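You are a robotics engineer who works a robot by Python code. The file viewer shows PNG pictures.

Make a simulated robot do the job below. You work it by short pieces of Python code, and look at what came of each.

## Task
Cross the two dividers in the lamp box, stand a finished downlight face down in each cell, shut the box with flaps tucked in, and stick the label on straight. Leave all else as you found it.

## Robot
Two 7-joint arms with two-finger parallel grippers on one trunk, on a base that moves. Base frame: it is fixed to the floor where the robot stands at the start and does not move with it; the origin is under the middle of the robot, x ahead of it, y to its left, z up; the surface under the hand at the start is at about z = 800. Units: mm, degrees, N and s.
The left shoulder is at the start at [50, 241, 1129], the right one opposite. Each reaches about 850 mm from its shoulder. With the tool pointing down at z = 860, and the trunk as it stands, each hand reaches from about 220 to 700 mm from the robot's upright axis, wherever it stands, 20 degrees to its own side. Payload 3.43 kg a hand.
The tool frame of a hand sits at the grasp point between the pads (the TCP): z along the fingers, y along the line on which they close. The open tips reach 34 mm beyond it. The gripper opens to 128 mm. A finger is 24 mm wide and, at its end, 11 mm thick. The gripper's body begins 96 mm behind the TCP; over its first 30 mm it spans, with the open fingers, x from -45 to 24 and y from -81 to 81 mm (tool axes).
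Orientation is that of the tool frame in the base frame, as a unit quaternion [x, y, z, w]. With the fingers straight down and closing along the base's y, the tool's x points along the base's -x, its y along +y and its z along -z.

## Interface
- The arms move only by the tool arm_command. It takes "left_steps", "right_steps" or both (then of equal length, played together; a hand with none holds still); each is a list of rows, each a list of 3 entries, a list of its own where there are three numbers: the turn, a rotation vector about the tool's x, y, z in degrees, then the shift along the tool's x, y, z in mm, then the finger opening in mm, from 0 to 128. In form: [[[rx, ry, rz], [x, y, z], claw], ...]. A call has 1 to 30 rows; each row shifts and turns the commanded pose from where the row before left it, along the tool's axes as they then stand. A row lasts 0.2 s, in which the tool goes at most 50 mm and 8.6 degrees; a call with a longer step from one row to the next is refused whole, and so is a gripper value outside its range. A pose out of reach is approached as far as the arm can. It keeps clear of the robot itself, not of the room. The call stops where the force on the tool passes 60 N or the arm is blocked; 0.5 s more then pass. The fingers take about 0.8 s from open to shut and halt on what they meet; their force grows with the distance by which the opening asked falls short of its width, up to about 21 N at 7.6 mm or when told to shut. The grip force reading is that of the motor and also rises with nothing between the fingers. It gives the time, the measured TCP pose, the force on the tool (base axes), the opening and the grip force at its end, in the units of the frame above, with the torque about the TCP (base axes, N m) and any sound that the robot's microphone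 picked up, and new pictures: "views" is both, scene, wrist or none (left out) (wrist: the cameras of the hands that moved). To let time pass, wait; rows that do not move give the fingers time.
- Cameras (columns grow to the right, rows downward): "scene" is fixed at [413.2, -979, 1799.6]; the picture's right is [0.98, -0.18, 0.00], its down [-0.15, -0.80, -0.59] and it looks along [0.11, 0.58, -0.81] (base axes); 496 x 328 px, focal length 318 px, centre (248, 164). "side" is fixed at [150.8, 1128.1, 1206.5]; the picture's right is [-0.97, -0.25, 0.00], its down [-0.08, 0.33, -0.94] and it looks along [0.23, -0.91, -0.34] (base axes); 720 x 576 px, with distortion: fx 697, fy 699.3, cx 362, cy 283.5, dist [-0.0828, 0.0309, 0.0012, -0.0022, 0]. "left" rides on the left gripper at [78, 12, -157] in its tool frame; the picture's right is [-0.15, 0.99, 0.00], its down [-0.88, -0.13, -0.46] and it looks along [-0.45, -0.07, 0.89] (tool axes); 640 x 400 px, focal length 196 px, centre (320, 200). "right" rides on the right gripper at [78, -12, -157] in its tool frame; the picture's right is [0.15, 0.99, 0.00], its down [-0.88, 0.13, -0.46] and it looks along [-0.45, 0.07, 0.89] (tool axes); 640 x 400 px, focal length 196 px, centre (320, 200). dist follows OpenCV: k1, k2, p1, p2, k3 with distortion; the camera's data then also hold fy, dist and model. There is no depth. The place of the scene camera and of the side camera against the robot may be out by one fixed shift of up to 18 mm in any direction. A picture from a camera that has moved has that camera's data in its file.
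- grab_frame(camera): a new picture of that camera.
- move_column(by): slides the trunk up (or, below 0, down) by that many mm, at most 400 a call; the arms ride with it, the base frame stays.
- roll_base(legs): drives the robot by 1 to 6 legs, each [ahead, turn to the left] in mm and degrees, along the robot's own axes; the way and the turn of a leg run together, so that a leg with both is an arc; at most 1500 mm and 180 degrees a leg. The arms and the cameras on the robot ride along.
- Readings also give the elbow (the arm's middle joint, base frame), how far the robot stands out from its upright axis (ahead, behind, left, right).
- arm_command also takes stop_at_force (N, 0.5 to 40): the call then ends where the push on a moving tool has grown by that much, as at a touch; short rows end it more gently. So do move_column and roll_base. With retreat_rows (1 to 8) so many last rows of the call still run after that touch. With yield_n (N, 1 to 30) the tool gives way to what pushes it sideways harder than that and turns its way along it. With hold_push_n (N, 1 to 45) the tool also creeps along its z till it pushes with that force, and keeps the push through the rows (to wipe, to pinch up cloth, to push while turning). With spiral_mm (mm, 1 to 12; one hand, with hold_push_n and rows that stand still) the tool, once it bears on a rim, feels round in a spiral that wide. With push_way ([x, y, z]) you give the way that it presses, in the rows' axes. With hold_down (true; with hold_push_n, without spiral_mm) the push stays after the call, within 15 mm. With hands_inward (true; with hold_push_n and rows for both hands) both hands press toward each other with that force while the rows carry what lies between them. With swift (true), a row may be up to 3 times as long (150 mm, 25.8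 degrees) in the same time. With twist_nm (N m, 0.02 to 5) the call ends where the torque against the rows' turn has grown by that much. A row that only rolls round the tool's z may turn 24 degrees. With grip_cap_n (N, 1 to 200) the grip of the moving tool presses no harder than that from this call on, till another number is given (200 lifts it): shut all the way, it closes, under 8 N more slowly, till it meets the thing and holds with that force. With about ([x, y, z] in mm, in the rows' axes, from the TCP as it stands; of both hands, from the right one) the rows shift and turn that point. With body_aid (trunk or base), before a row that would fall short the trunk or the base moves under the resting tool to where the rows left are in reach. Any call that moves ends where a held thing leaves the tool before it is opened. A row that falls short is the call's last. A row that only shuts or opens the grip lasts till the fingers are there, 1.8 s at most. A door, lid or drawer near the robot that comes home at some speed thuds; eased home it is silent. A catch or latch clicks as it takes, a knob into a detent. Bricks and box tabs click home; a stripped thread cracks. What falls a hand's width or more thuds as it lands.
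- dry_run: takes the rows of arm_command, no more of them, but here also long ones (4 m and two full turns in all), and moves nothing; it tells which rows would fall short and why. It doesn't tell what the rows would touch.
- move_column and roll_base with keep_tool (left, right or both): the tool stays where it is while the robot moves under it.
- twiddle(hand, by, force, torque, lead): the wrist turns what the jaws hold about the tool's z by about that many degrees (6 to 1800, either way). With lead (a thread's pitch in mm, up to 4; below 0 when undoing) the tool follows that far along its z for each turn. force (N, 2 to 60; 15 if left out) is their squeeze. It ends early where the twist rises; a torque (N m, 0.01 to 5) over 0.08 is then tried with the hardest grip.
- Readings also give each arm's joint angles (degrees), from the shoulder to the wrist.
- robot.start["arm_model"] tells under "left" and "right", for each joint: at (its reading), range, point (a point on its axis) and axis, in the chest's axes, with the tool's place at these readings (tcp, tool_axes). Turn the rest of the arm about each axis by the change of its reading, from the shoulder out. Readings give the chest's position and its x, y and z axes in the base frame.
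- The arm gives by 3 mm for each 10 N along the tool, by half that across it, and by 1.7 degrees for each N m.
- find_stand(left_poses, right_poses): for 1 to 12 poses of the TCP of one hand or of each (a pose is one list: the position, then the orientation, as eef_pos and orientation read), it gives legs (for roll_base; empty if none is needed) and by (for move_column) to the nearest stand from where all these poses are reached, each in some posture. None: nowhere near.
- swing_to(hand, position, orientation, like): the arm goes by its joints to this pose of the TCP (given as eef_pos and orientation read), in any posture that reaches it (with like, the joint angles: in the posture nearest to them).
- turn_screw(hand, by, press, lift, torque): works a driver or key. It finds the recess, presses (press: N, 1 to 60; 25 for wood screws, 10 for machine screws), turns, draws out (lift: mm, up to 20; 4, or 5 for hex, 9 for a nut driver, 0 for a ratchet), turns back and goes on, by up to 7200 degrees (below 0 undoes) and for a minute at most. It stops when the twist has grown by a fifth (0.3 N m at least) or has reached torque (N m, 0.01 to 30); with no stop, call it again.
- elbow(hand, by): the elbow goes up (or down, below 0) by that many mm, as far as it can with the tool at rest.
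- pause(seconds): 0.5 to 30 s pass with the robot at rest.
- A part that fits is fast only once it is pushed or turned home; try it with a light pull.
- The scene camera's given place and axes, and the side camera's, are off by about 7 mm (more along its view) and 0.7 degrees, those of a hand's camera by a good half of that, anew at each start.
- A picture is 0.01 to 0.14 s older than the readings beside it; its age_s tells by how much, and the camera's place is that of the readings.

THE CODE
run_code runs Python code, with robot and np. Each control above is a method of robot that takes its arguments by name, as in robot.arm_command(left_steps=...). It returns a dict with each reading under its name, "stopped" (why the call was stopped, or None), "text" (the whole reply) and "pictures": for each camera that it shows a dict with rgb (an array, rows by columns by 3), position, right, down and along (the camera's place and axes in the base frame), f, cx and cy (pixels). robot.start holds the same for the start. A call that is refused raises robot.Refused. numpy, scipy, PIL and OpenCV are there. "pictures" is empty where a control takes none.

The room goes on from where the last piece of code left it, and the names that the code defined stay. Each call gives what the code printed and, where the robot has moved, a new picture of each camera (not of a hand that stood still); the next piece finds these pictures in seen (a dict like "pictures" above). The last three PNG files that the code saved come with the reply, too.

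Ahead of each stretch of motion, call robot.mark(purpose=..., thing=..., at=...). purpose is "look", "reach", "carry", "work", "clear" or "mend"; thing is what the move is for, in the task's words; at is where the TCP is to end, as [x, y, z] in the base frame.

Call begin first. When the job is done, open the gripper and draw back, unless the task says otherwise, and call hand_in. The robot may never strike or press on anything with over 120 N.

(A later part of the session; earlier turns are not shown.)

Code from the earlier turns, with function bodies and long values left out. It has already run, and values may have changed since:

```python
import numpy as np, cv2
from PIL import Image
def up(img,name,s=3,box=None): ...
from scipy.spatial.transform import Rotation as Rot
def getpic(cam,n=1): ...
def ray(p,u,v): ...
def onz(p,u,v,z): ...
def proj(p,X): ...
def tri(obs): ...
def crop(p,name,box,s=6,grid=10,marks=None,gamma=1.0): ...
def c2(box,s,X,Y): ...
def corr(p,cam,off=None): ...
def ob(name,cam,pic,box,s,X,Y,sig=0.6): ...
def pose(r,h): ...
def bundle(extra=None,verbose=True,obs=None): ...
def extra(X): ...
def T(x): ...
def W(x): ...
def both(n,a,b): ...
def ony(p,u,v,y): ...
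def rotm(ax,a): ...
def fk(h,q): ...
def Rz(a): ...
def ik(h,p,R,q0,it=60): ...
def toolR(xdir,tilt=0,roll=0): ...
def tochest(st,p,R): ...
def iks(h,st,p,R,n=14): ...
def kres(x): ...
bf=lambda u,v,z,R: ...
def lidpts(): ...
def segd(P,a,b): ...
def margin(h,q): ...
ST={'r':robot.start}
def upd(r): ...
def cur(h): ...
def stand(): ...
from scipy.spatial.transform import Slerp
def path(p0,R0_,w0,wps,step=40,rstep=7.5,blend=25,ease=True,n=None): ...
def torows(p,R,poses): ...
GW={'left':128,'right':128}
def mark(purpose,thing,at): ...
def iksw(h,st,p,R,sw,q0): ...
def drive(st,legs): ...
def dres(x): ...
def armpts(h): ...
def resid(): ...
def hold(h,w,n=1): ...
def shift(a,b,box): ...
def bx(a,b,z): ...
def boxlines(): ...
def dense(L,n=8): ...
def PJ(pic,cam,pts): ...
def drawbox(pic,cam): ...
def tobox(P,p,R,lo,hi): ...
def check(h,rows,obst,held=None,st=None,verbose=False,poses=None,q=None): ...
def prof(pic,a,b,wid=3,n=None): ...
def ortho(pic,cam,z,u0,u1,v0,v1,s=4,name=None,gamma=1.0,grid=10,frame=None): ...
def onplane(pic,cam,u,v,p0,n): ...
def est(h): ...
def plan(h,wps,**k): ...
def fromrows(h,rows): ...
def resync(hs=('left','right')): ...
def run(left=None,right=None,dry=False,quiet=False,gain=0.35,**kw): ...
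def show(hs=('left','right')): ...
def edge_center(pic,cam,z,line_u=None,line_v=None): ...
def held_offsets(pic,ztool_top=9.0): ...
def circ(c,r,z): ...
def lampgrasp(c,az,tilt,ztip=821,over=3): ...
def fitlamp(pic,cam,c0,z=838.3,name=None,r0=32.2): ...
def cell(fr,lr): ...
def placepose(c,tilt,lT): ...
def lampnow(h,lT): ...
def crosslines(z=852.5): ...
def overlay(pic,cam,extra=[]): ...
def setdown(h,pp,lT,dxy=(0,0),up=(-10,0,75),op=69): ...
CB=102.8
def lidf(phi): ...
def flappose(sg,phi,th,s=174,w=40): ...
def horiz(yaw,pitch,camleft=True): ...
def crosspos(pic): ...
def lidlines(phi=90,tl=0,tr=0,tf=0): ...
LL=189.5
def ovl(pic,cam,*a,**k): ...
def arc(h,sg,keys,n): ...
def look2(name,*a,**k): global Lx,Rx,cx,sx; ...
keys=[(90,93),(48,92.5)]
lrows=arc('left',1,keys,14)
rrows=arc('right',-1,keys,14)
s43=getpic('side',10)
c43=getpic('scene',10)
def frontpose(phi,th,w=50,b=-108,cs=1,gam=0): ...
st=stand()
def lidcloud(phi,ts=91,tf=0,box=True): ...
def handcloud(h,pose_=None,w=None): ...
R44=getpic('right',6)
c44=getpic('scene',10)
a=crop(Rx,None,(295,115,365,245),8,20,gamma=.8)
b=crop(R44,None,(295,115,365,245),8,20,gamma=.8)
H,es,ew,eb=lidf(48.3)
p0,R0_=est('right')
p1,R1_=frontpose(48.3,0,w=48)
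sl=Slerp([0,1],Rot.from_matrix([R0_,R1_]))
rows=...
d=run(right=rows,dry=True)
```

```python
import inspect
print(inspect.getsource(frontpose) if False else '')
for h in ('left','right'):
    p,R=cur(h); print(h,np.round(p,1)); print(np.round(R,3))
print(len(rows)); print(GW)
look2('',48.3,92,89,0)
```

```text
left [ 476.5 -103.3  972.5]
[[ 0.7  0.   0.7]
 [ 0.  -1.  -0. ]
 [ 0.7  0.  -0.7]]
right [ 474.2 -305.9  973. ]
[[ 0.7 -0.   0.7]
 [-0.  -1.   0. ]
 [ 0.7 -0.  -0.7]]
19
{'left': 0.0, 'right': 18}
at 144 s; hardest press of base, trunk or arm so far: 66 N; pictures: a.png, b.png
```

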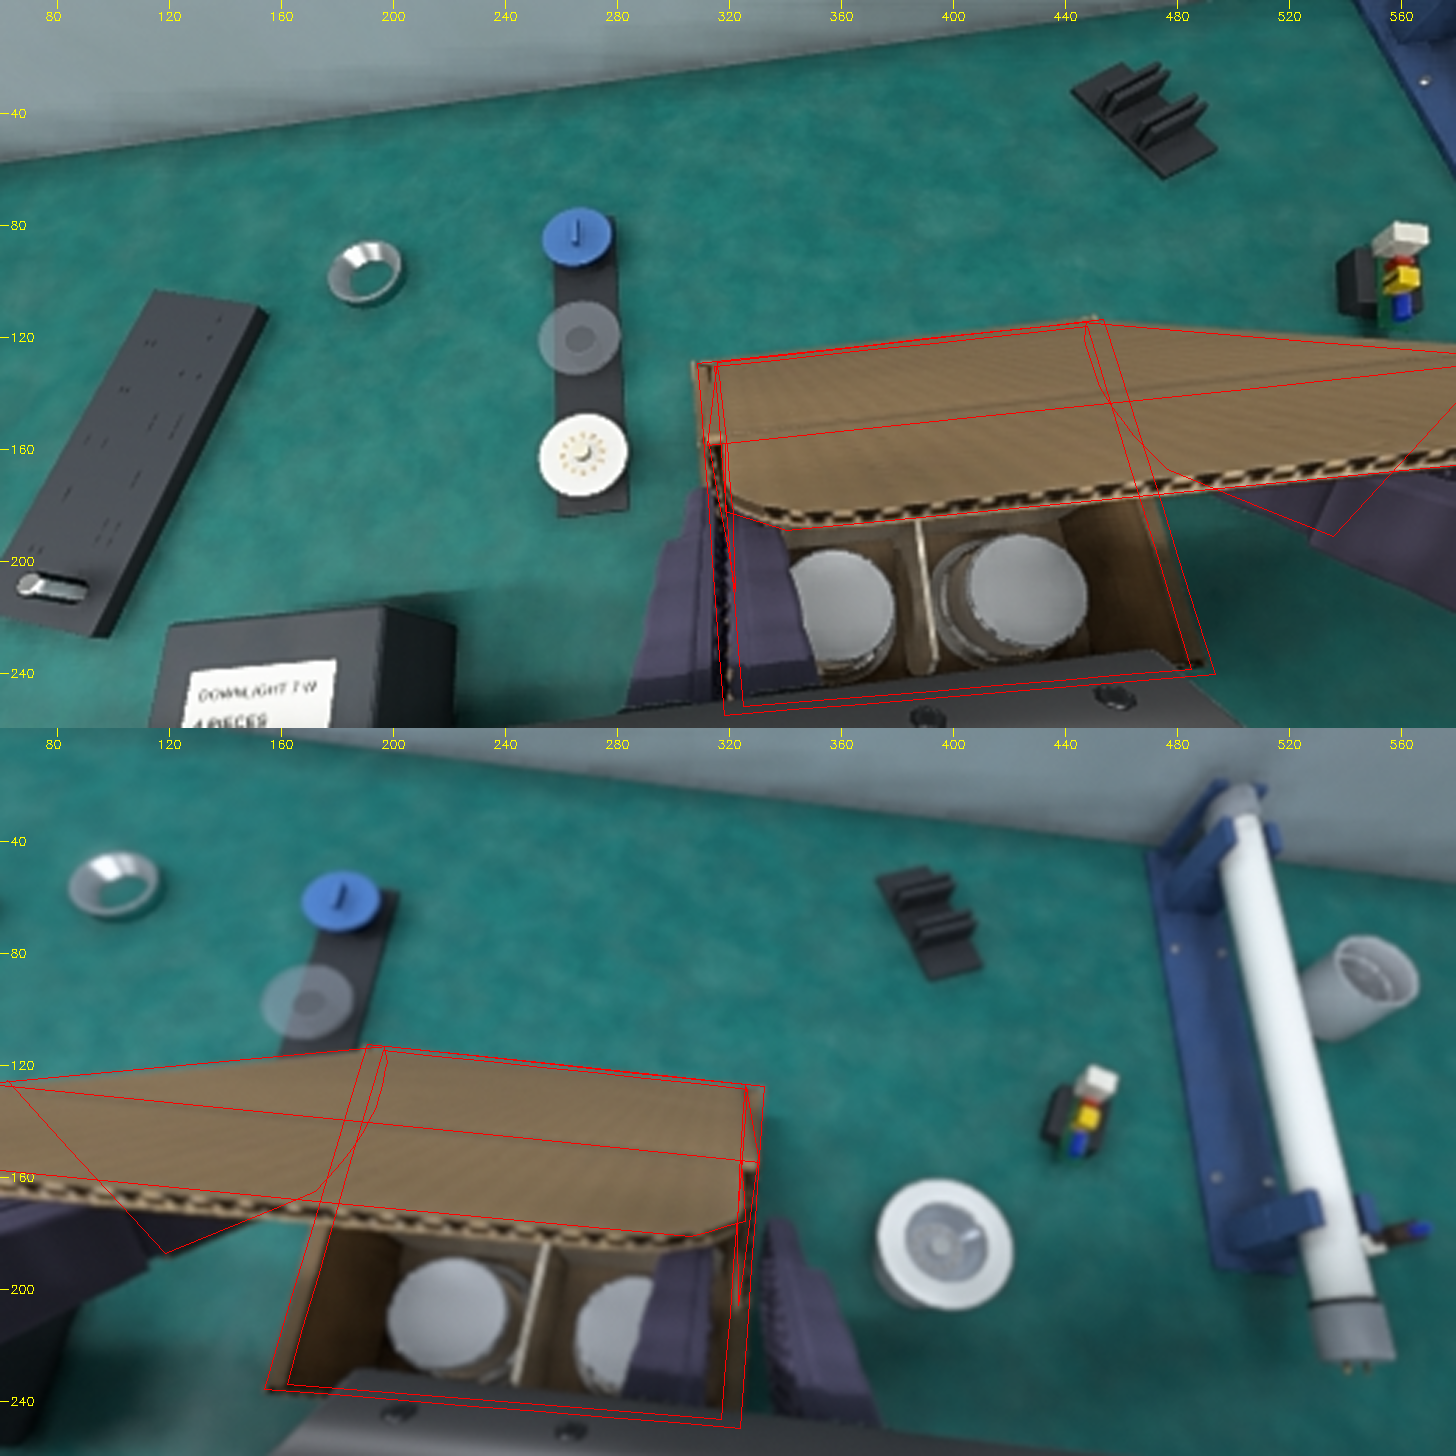

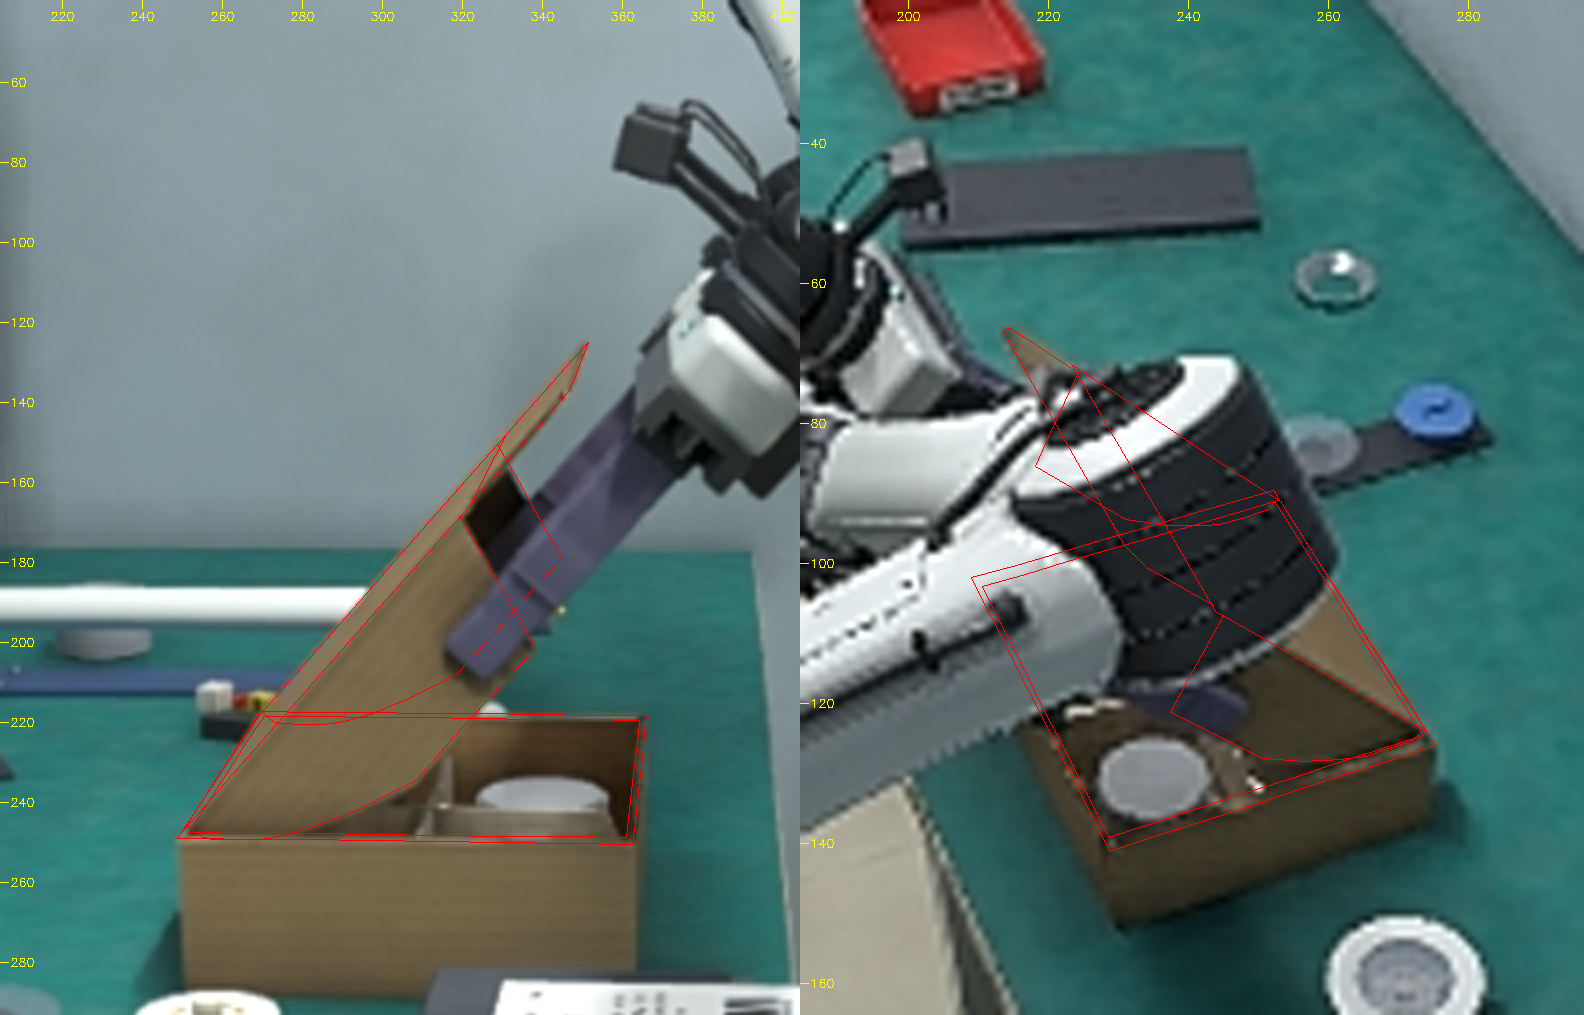

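```python
np.set_printoptions(precision=2,suppress=True)
H,es,ew,eb=lidf(48.3); print('H',H,'es',es,'ew',ew,'eb',eb)
for th in (0,45,90,102):
    p,R=frontpose(48.3,th,w=50); print(th,p,'x',R[:,0],'y',R[:,1],'z',R[:,2])
print(p1)
for r_ in rows: print(np.round(r_[0],1),np.round(r_[1],1),r_[2])
```

```text
H [ 621.3  -205.36  869.5 ] es [-0.67  0.01  0.75] ew [-0.75  0.01 -0.67] eb [0.01 1.   0.  ]
0 [ 461.13 -312.11 1048.32] x [ 0.67 -0.01 -0.75] y [-0.75  0.01 -0.67] z [0.01 1.   0.  ]
45 [ 444.48 -311.98 1013.87] x [ 1.   -0.01 -0.06] y [-0.06  0.   -1.  ] z [0.01 1.   0.  ]
90 [ 457.06 -312.08  977.73] x [ 0.75 -0.01  0.67] y [ 0.67 -0.01 -0.75] z [0.01 1.   0.  ]
102 [ 464.79 -312.14  970.69] x [ 0.59 -0.    0.81] y [ 0.81 -0.01 -0.59] z [0.01 1.   0.  ]
[ 462.46 -312.12 1046.83]
[ 0. -0. -0.] [  0.1  -0.1 -17. ] 20.55
[ 1.3 -1.4  1.3] [  0.5   7.3 -25. ] 24.33
[ 4.1 -4.3  4.2] [ 1.4 22.8 -6.8] 25.35
[ 4.1 -4.3  4.2] [ 2.8 15.4 -6.1] 26.08
[ 4.1 -4.3  4.2] [ 3.5  3.2 -2.5] 26.32
[ 4.1 -4.3  4.2] [ 3.5  2.8 -3. ] 26.55
[ 4.1 -4.3  4.2] [ 3.4  2.3 -3.4] 26.78
[ 4.1 -4.3  4.2] [ 3.3  1.8 -3.8] 27.01
[ 4.1 -4.3  4.2] [ 3.1  1.3 -4.2] 27.24
[ 4.1 -4.3  4.2] [ 2.8  0.8 -4.5] 27.47
[ 4.1 -4.3  4.2] [ 2.5  0.2 -4.7] 27.7
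[ 4.1 -4.3  4.2] [ 2.2 -0.3 -4.9] 27.93
[ 4.1 -4.3  4.2] [ 0.4 -3.3  0.5] 28.0
[ 4.1 -4.3  4.2] [-0.2 -4.1  3.1] 28.0
[ 4.1 -4.3  4.2] [-0.2 -3.8  3.4] 28.0
[ 4.1 -4.3  4.2] [-0.2 -3.5  3.7] 28.0
[ 4.1 -4.3  4.2] [-0.2 -3.2  3.9] 28.0
[ 2.9 -3.   2.9] [-0.1 -2.1  2.9] 28.0
[ 1.2 -1.3  1.2] [-0.  -0.8  1.3] 28.0
at 144 s; hardest press of base, trunk or arm so far: 66 N; pictures: none, as the robot has not moved
```

```python
mark('reach','front flap of the box',p1)
r=run(right=rows)
look2('',48.3,92,89,0)
```

```text
right off plan [ 0.19 -0.74  0.77] [ 0.26  0.06 -0.14]
t 148.2 stopped: None stand [  42.9 -275.5    0.4 1197.6]
right p [ 462.26 -362.86 1047.6 ] z [0.012, 1.0, 0.002] x [0.667, -0.006, -0.745] w 27.4 gf 0.1 F [-0.94 -0.09 -0.3 ] M [-0.01, -0.05, 0.02] q [68.4, 63.3, -91.0, 104.7, 1.2, 47.7, 24.8] el [ 241.72 -784.67 1140.4 ]
at 148 s; hardest press of base, trunk or arm so far: 66 N; pictures: scene, right, side, a.png, b.png
```

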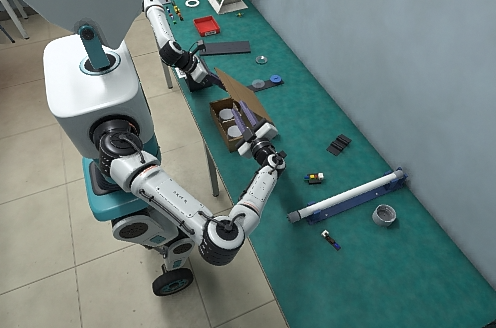

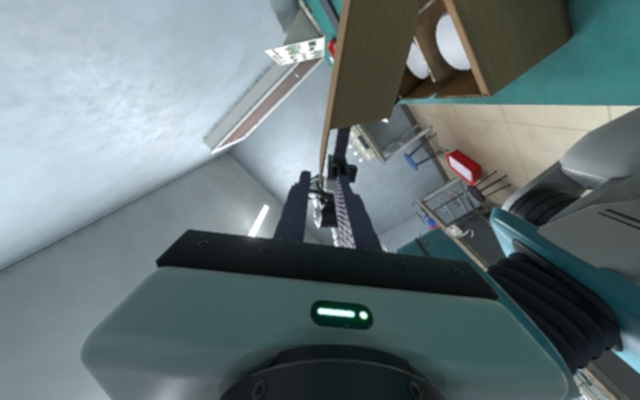

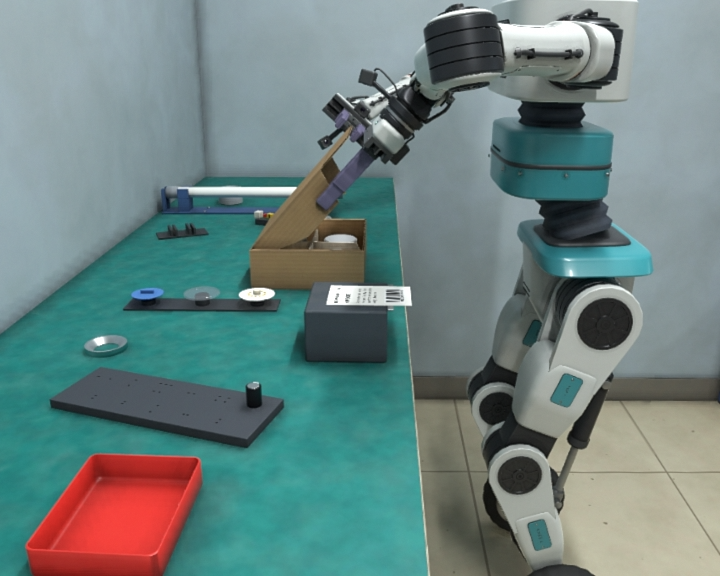

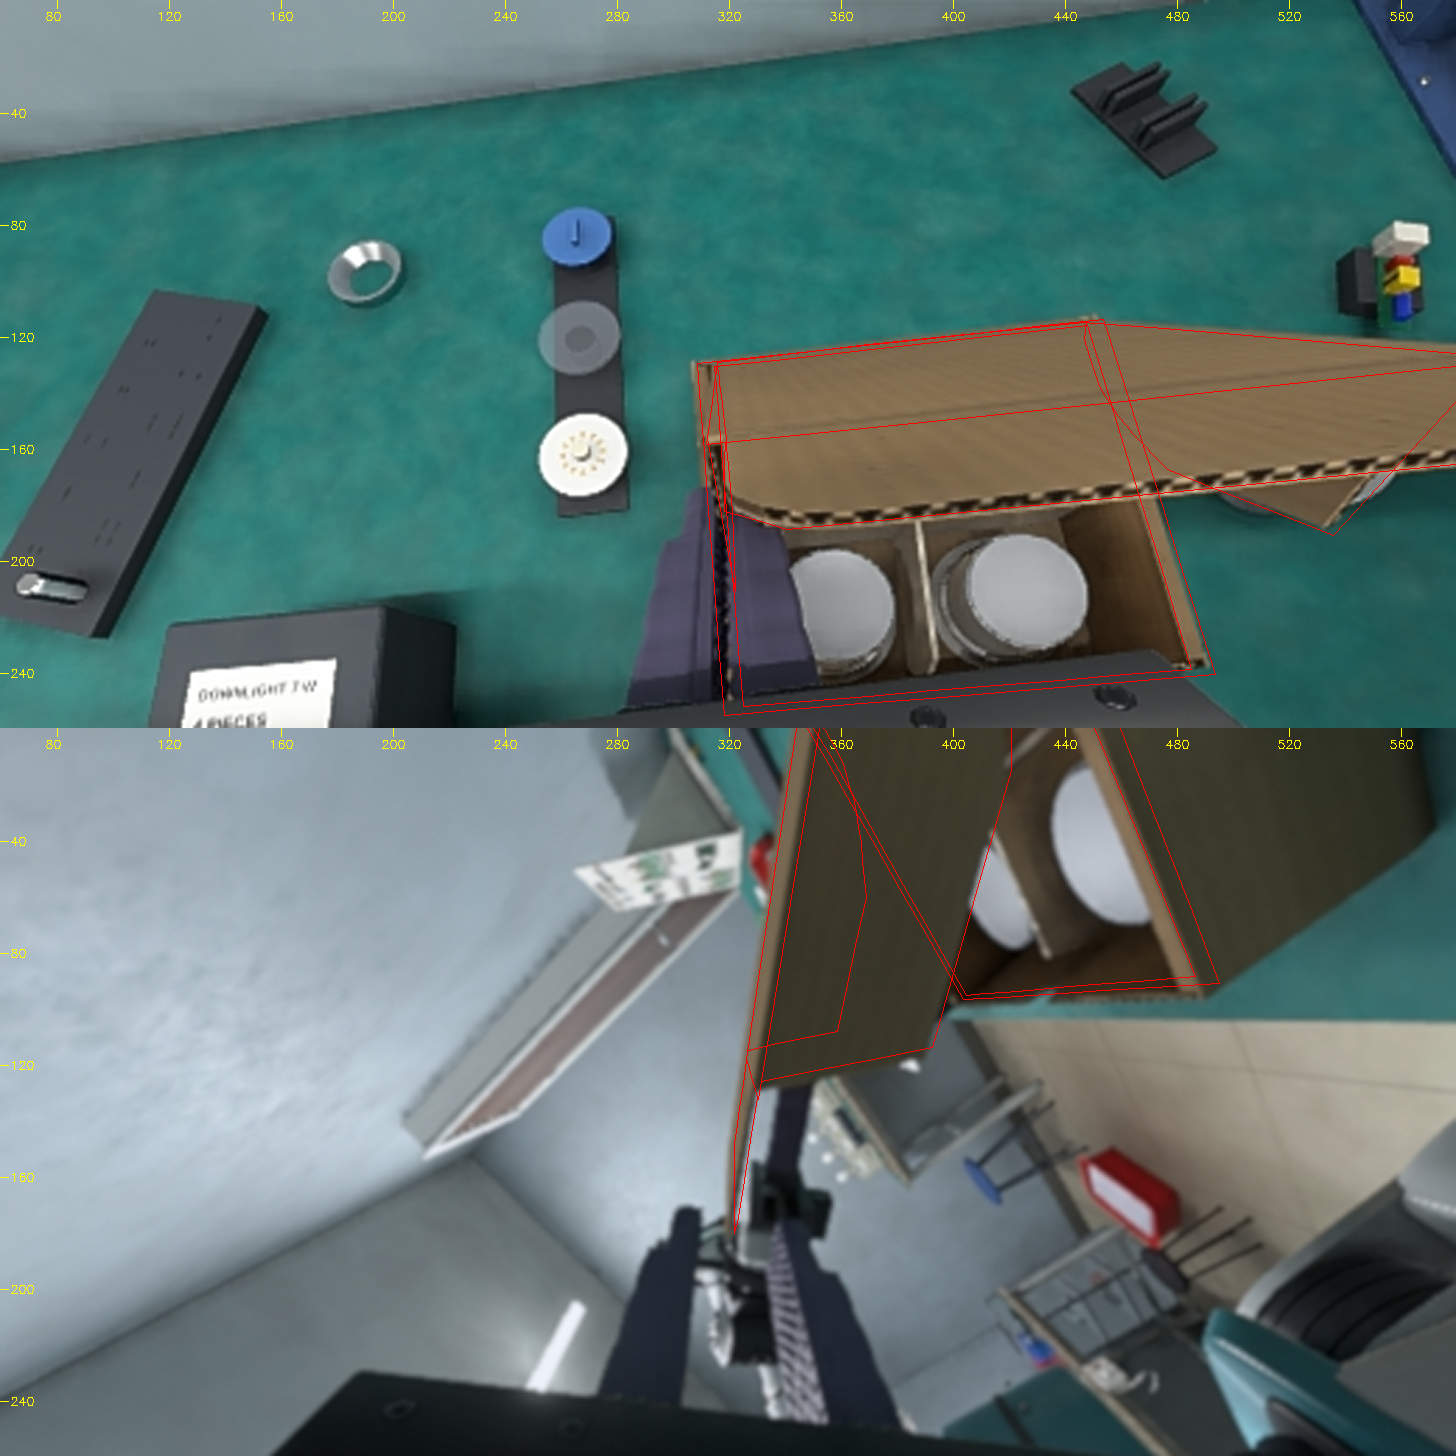

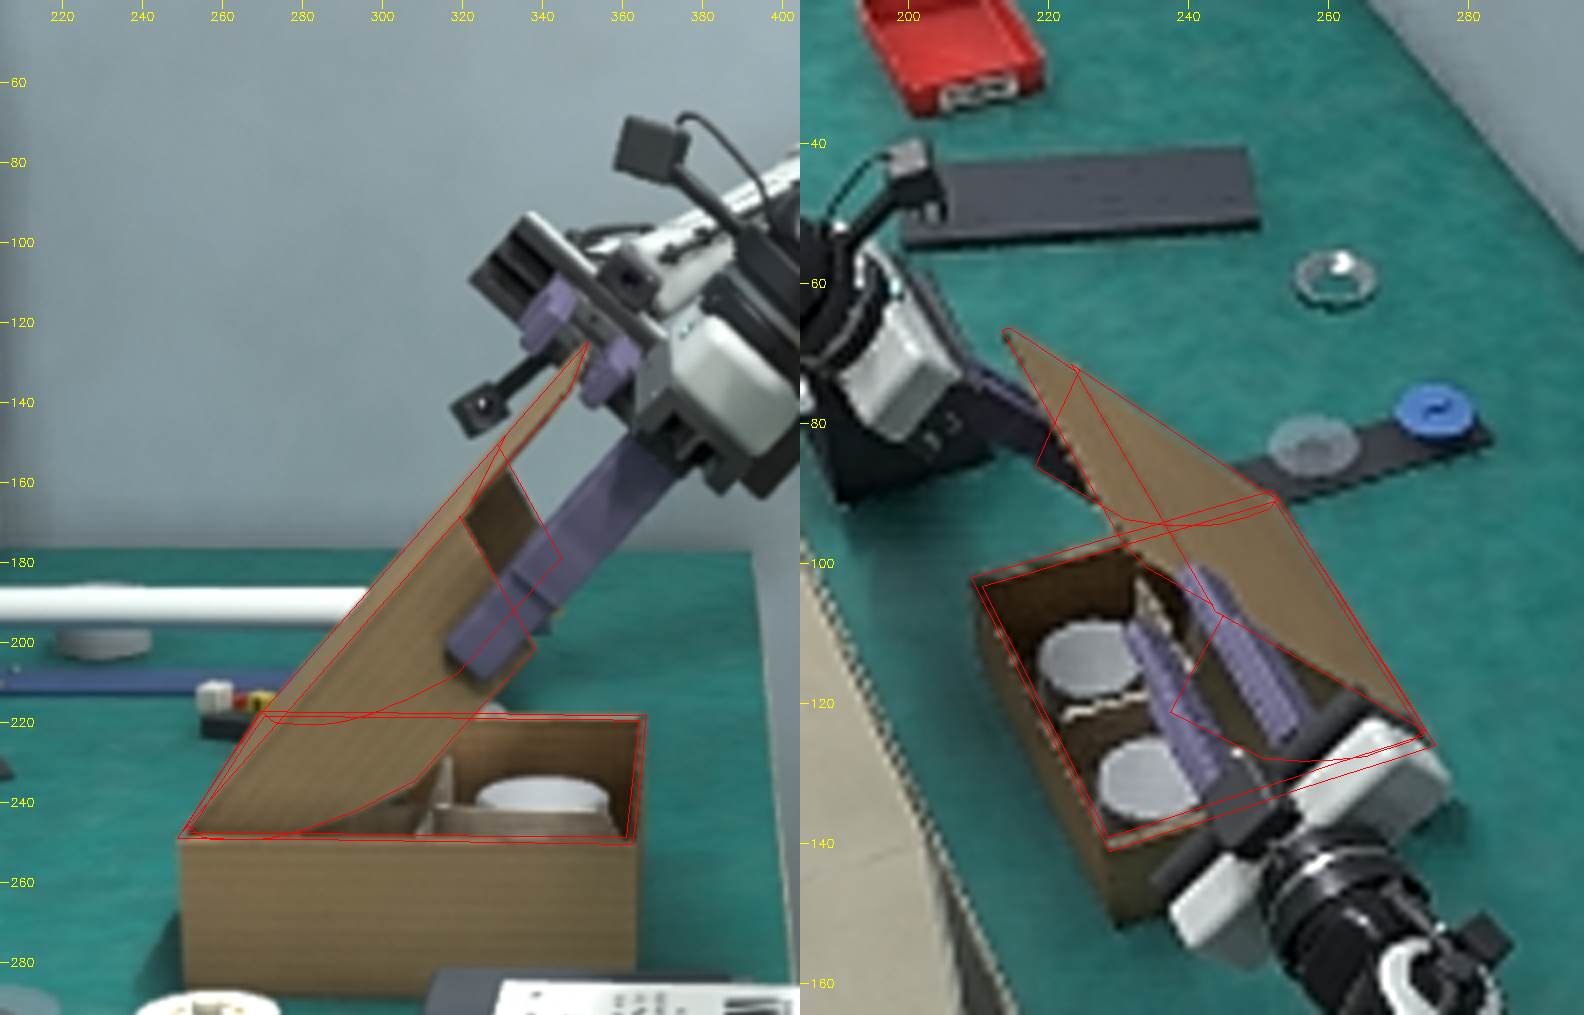

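```python
C=lidcloud(48.3,91,0,box=False)
H,es,ew,eb=lidf(48.3)
S=np.c_[(C-H)@es,(C-H)@ew,(C-H)@eb]
m=(S[:,2]<-95)&(S[:,1]>3)
for w0 in range(5,65,10):
    mm=m&(abs(S[:,1]-w0)<5.1)
    if mm.any(): print(w0,S[mm,0].max().round(1),S[mm,1].max().round(1))
pr=getpic('right',3); 
crop(pr,'a.png',(290,60,450,220),8,10,gamma=0.6)
# side flap corner in the flap plane
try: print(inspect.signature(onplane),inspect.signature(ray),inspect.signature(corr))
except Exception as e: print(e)
```

```text
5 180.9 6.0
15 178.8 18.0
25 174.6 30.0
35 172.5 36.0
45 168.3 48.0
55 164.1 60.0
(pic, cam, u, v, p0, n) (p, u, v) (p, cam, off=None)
at 148 s; hardest press of base, trunk or arm so far: 66 N; pictures: a.png
```

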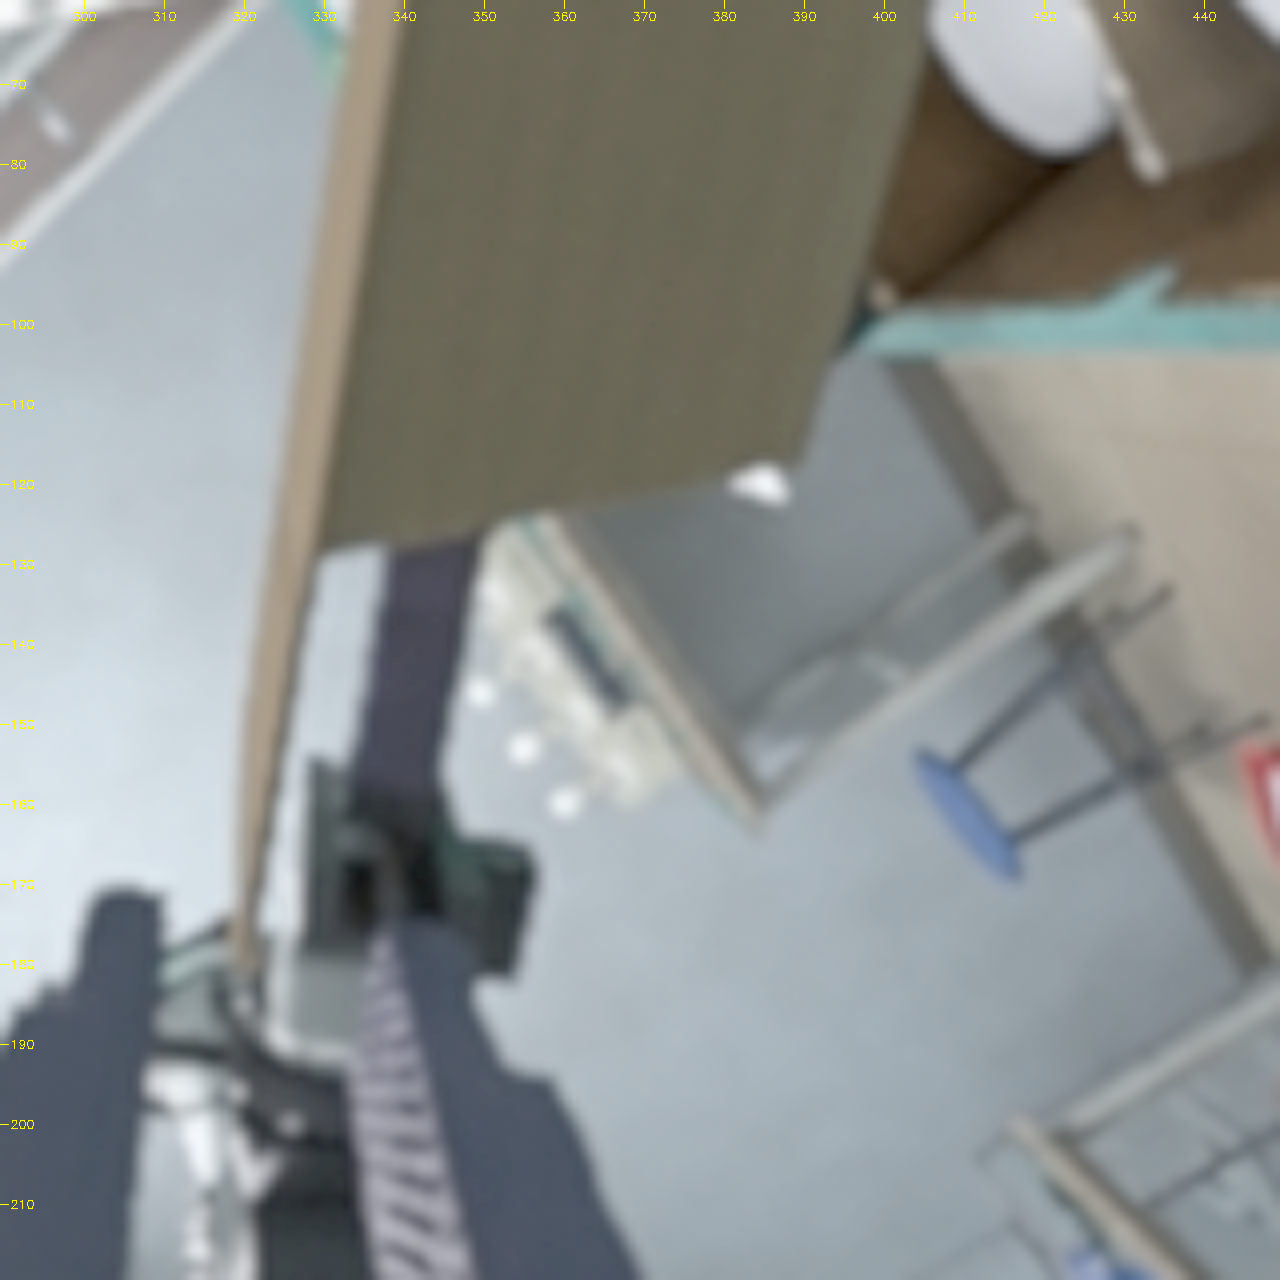

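```python
for (x,y) in [(329.5,128.7),(350,125.3),(389.7,117.8),(405.5,62)]:
    P=onplane(pr,'right',x,y,H-102.8*eb,eb)
    print((x,y),np.round([(P-H)@es,(P-H)@ew,(P-H)@eb],1))
for (x,y) in [(320,181),(322,160),(324,145),(327,128)]:
    P=onplane(pr,'right',x,y,H-98*eb,eb)
    print((x,y),np.round([(P-H)@es,(P-H)@ew,(P-H)@eb],1))
pl=getpic('left',3)
crop(pl,'b.png',(490,150,570,210),12,10,gamma=0.8)
```

```text
(329.5, 128.7) [ 186.1   -1.5 -102.8]
(350, 125.3) [ 179.6   19.5 -102.8]
(389.7, 117.8) [ 166.3   58.8 -102.8]
(405.5, 62) [ 117.7   58.8 -102.8]
(320, 181) [248.5  -2.6 -98. ]
(322, 160) [222.2  -4.1 -98. ]
(324, 145) [204.8  -4.5 -98. ]
(327, 128) [186.3  -4.  -98. ]
at 148 s; hardest press of base, trunk or arm so far: 66 N; pictures: b.png
```

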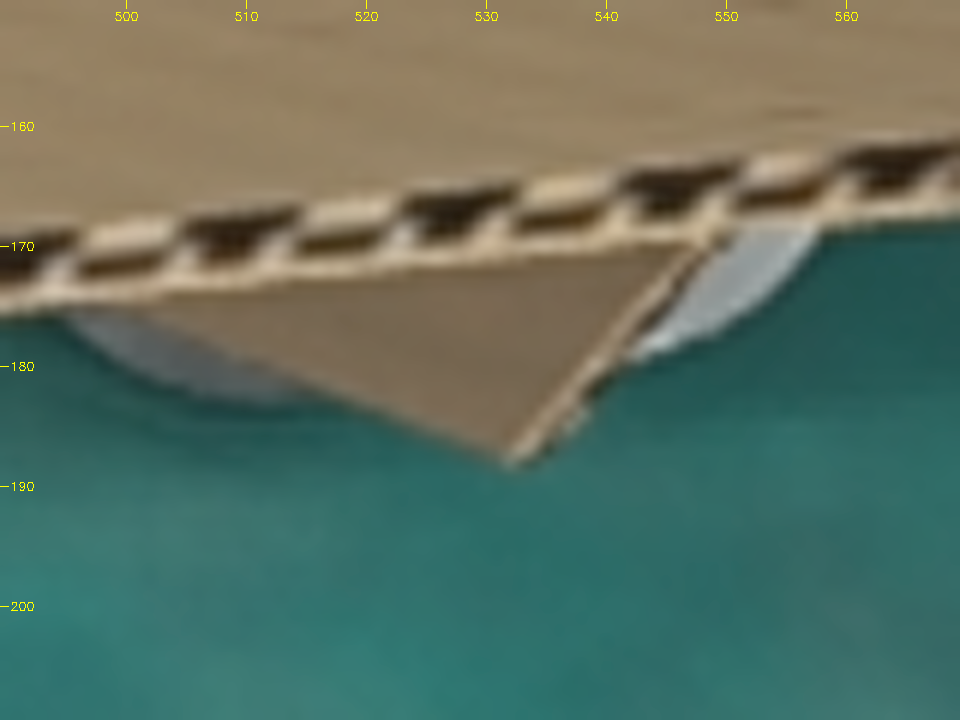

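```python
WF=52; BF=-105
pg,Rg=frontpose(48.3,0,w=WF,b=BF); pg=pg-1.0*ew
rws=plan('right',[(pg,Rg,20)],step=20)
rws=rws+hold('right',0,1)
for r_ in rws: print(np.round(r_[0],1),np.round(r_[1],1),r_[2])
mark('reach','front flap of the box',pg)
r=run(right=rws)
look2('',48.3,92,91,0)
```

```text
[-0. -0.  0.] [-0.6 -0.1  7.6] 26.86
[-0. -0.  0.] [-1.1 -0.2 15.2] 24.57
[-0. -0.  0.] [-1.1 -0.2 15.2] 22.29
[-0. -0.  0.] [-0.8 -0.1 10.7] 20.69
[-0. -0.  0.] [-0.3 -0.1  4.6] 20.0
[0 0 0] [0 0 0] 0
right off plan [-0.12 -0.3  -0.78] [ 0.12  0.22 -0.34]
t 150.6 stopped: None stand [  42.9 -275.4    0.4 1197.6]
right p [ 460.45 -309.4  1049.7 ] z [0.012, 1.0, -0.001] x [0.67, -0.009, -0.743] w 2.4 gf 20.4 F [1.52 0.37 1.4 ] M [-0.1, -0.13, -0.09] q [68.2, 57.2, -90.3, 107.6, 0.6, 38.7, 25.4] el [ 265.3  -765.04 1128.9 ]
at 151 s; hardest press of base, trunk or arm so far: 66 N; pictures: scene, right, side, a.png, b.png
```

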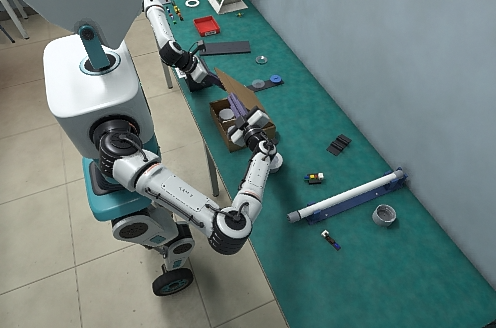

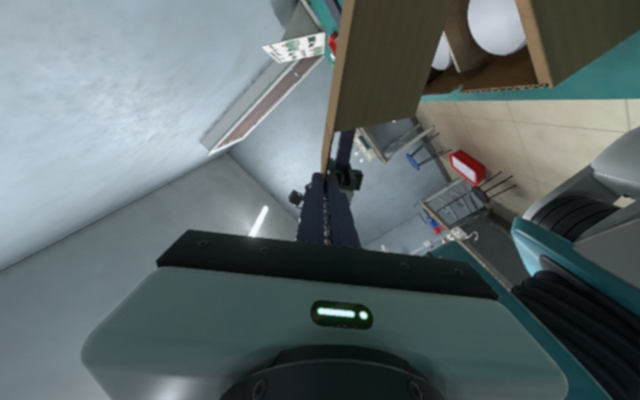

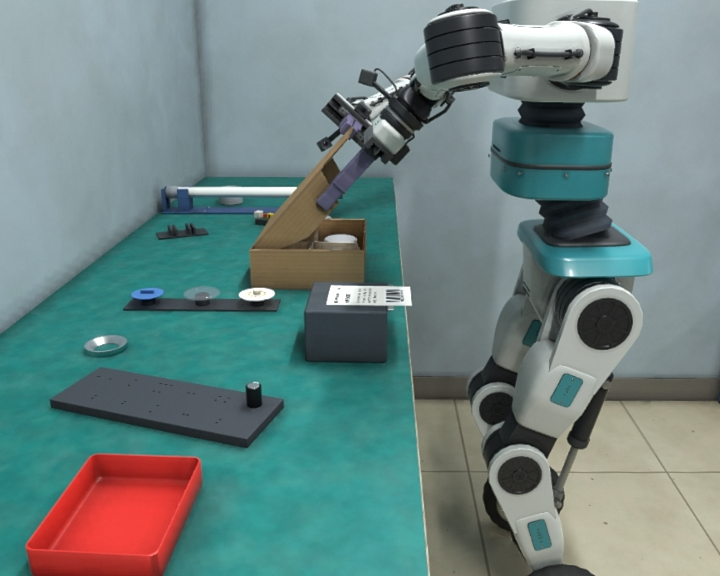

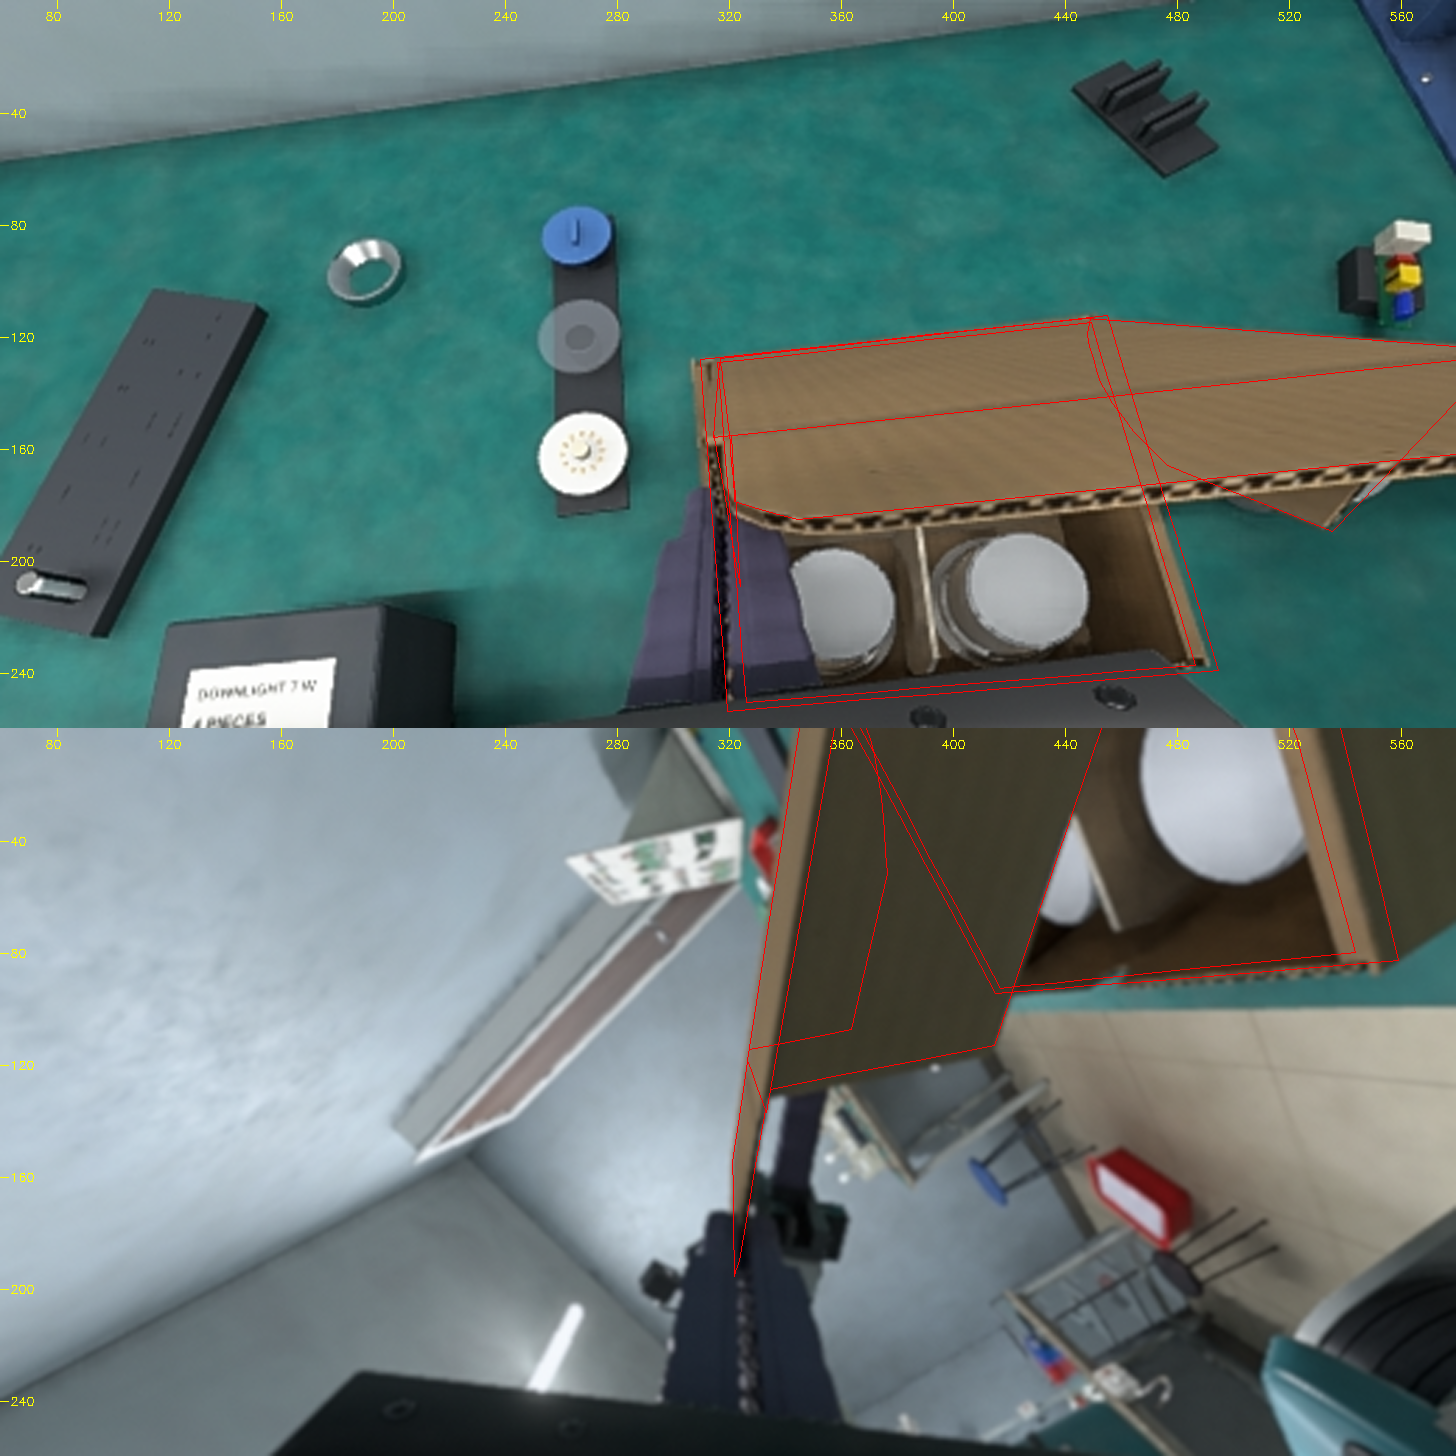

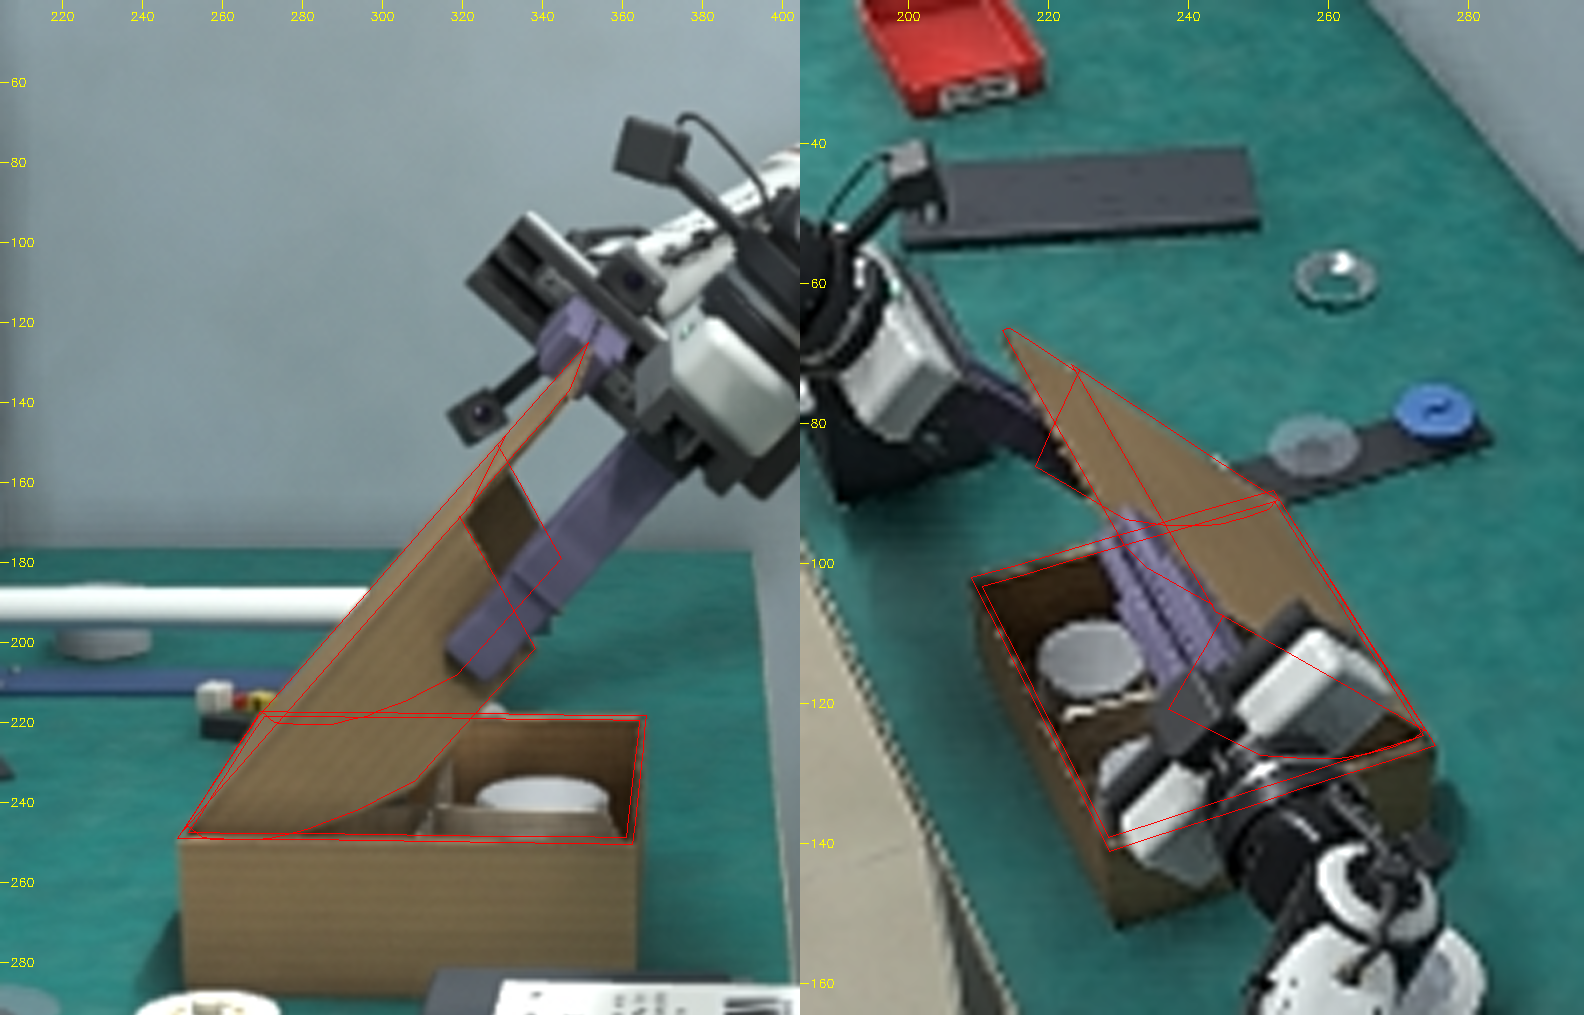

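```python
from scipy.spatial import cKDTree
from scipy.spatial.transform import Rotation as Rot, Slerp
LLs=189.5
def straddle(phi,th,wl=42,op=64,b=0,cam=-1):
    H,es,ew,eb=lidf(phi); t=np.radians(th)
    d=np.cos(t)*es+np.sin(t)*ew; no=np.sin(t)*es-np.cos(t)*ew
    Cc=H+LLs*es+b*eb
    A=Cc+wl*d+1.5*no
    B0=Cc-1.5*ew
    e=B0-A; bb=-(e@es); L=-bb+np.sqrt(bb*bb-(e@e-op*op))
    B=B0-L*es
    t_=(B-A)/op
    z=np.cross(eb,t_); 
    if z[2]>0: z=-z
    x=cam*eb; y=np.cross(z,x)
    return (A+B)/2-34*z,np.c_[x,y,z],L
for phi,th in [(38,84),(30,98),(22,103),(18,104),(14.5,104)]:
    for cam in (-1,1):
        p,R,L=straddle(phi,th,cam=cam)
        sols=iks('left',stand(),p,R)
        print(phi,th,cam,p,'pitch',round(np.degrees(np.arctan2(-R[2,2],R[0,2])),1),'L',round(L,1),len(sols), [ (np.round(s[0] if isinstance(s,tuple) else s,0)) for s in sols[:2]])
```

```text
38 84 -1 [ 471.05 -204.18  993.33] pitch 85.7 L 41.4 3 [array([ 111.,   24., -109.,  106.,  -78.,   75.,  -13.]), array([  71.,   21.,  -62.,  106., -107.,  113.,  -15.])]
38 84 1 [ 471.05 -204.18  993.33] pitch 85.7 L 41.4 2 [array([ 140.,    2., -145.,  105.,  -37.,   43.,  144.]), array([ 106.,   25., -103.,  105.,   98.,  -80.,  -12.])]
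30 98 -1 [ 463.9  -204.13  966.02] pitch 77.4 L 51.5 2 [array([ 109.,   25., -111.,  115.,  -92.,   71.,   -2.]), array([  72.,   25.,  -71.,  115., -114.,  105.,   -9.])]
30 98 1 [ 463.9  -204.13  966.02] pitch 77.4 L 51.5 2 [array([ 123.,   17., -126.,  115.,   98.,  -56.,   -2.]), array([ 78.,  27., -78., 115.,  70., -99.,  -7.])]
22 103 -1 [ 456.05 -204.06  942.11] pitch 70.1 L 55.6 4 [array([ 105.,   24., -112.,  122., -107.,   72.,   10.]), array([  55.,   22.,  -62.,  122.,   46., -113.,  166.])]
22 103 1 [ 456.05 -204.06  942.11] pitch 70.1 L 55.6 3 [array([ 114.,   21., -120.,  122.,   77.,  -63.,   12.]), array([  55.,   22.,  -62.,  122.,   46., -113.,  -14.])]
18 104 -1 [ 452.25 -204.03  930.27] pitch 66.3 L 56.5 3 [array([ 102.,   24., -113.,  125., -115.,   74.,   15.]), array([  90.,   27., -101.,  124.,   60.,  -84., -170.])]
18 104 1 [ 452.25 -204.03  930.27] pitch 66.3 L 56.5 2 [array([ 100.,   25., -111.,  124., -116.,   76., -166.]), array([  55.,   24.,  -67.,  124.,   41., -110.,  -11.])]
14.5 104 -1 [ 448.85 -204.01  919.84] pitch 62.8 L 56.5 9 [array([  99.,   24., -113.,  127., -122.,   77.,   20.]), array([   5.,  -21.,  -28.,  127.,  -30., -112.,   98.])]
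14.5 104 1 [ 448.85 -204.01  919.84] pitch 62.8 L 56.5 7 [array([ 100.,   23., -114.,  127., -122.,   76., -160.]), array([ 117.,   13., -129.,  127.,   63.,  -59.,   30.])]
at 151 s; hardest press of base, trunk or arm so far: 66 N; pictures: none, as the robot has not moved
```

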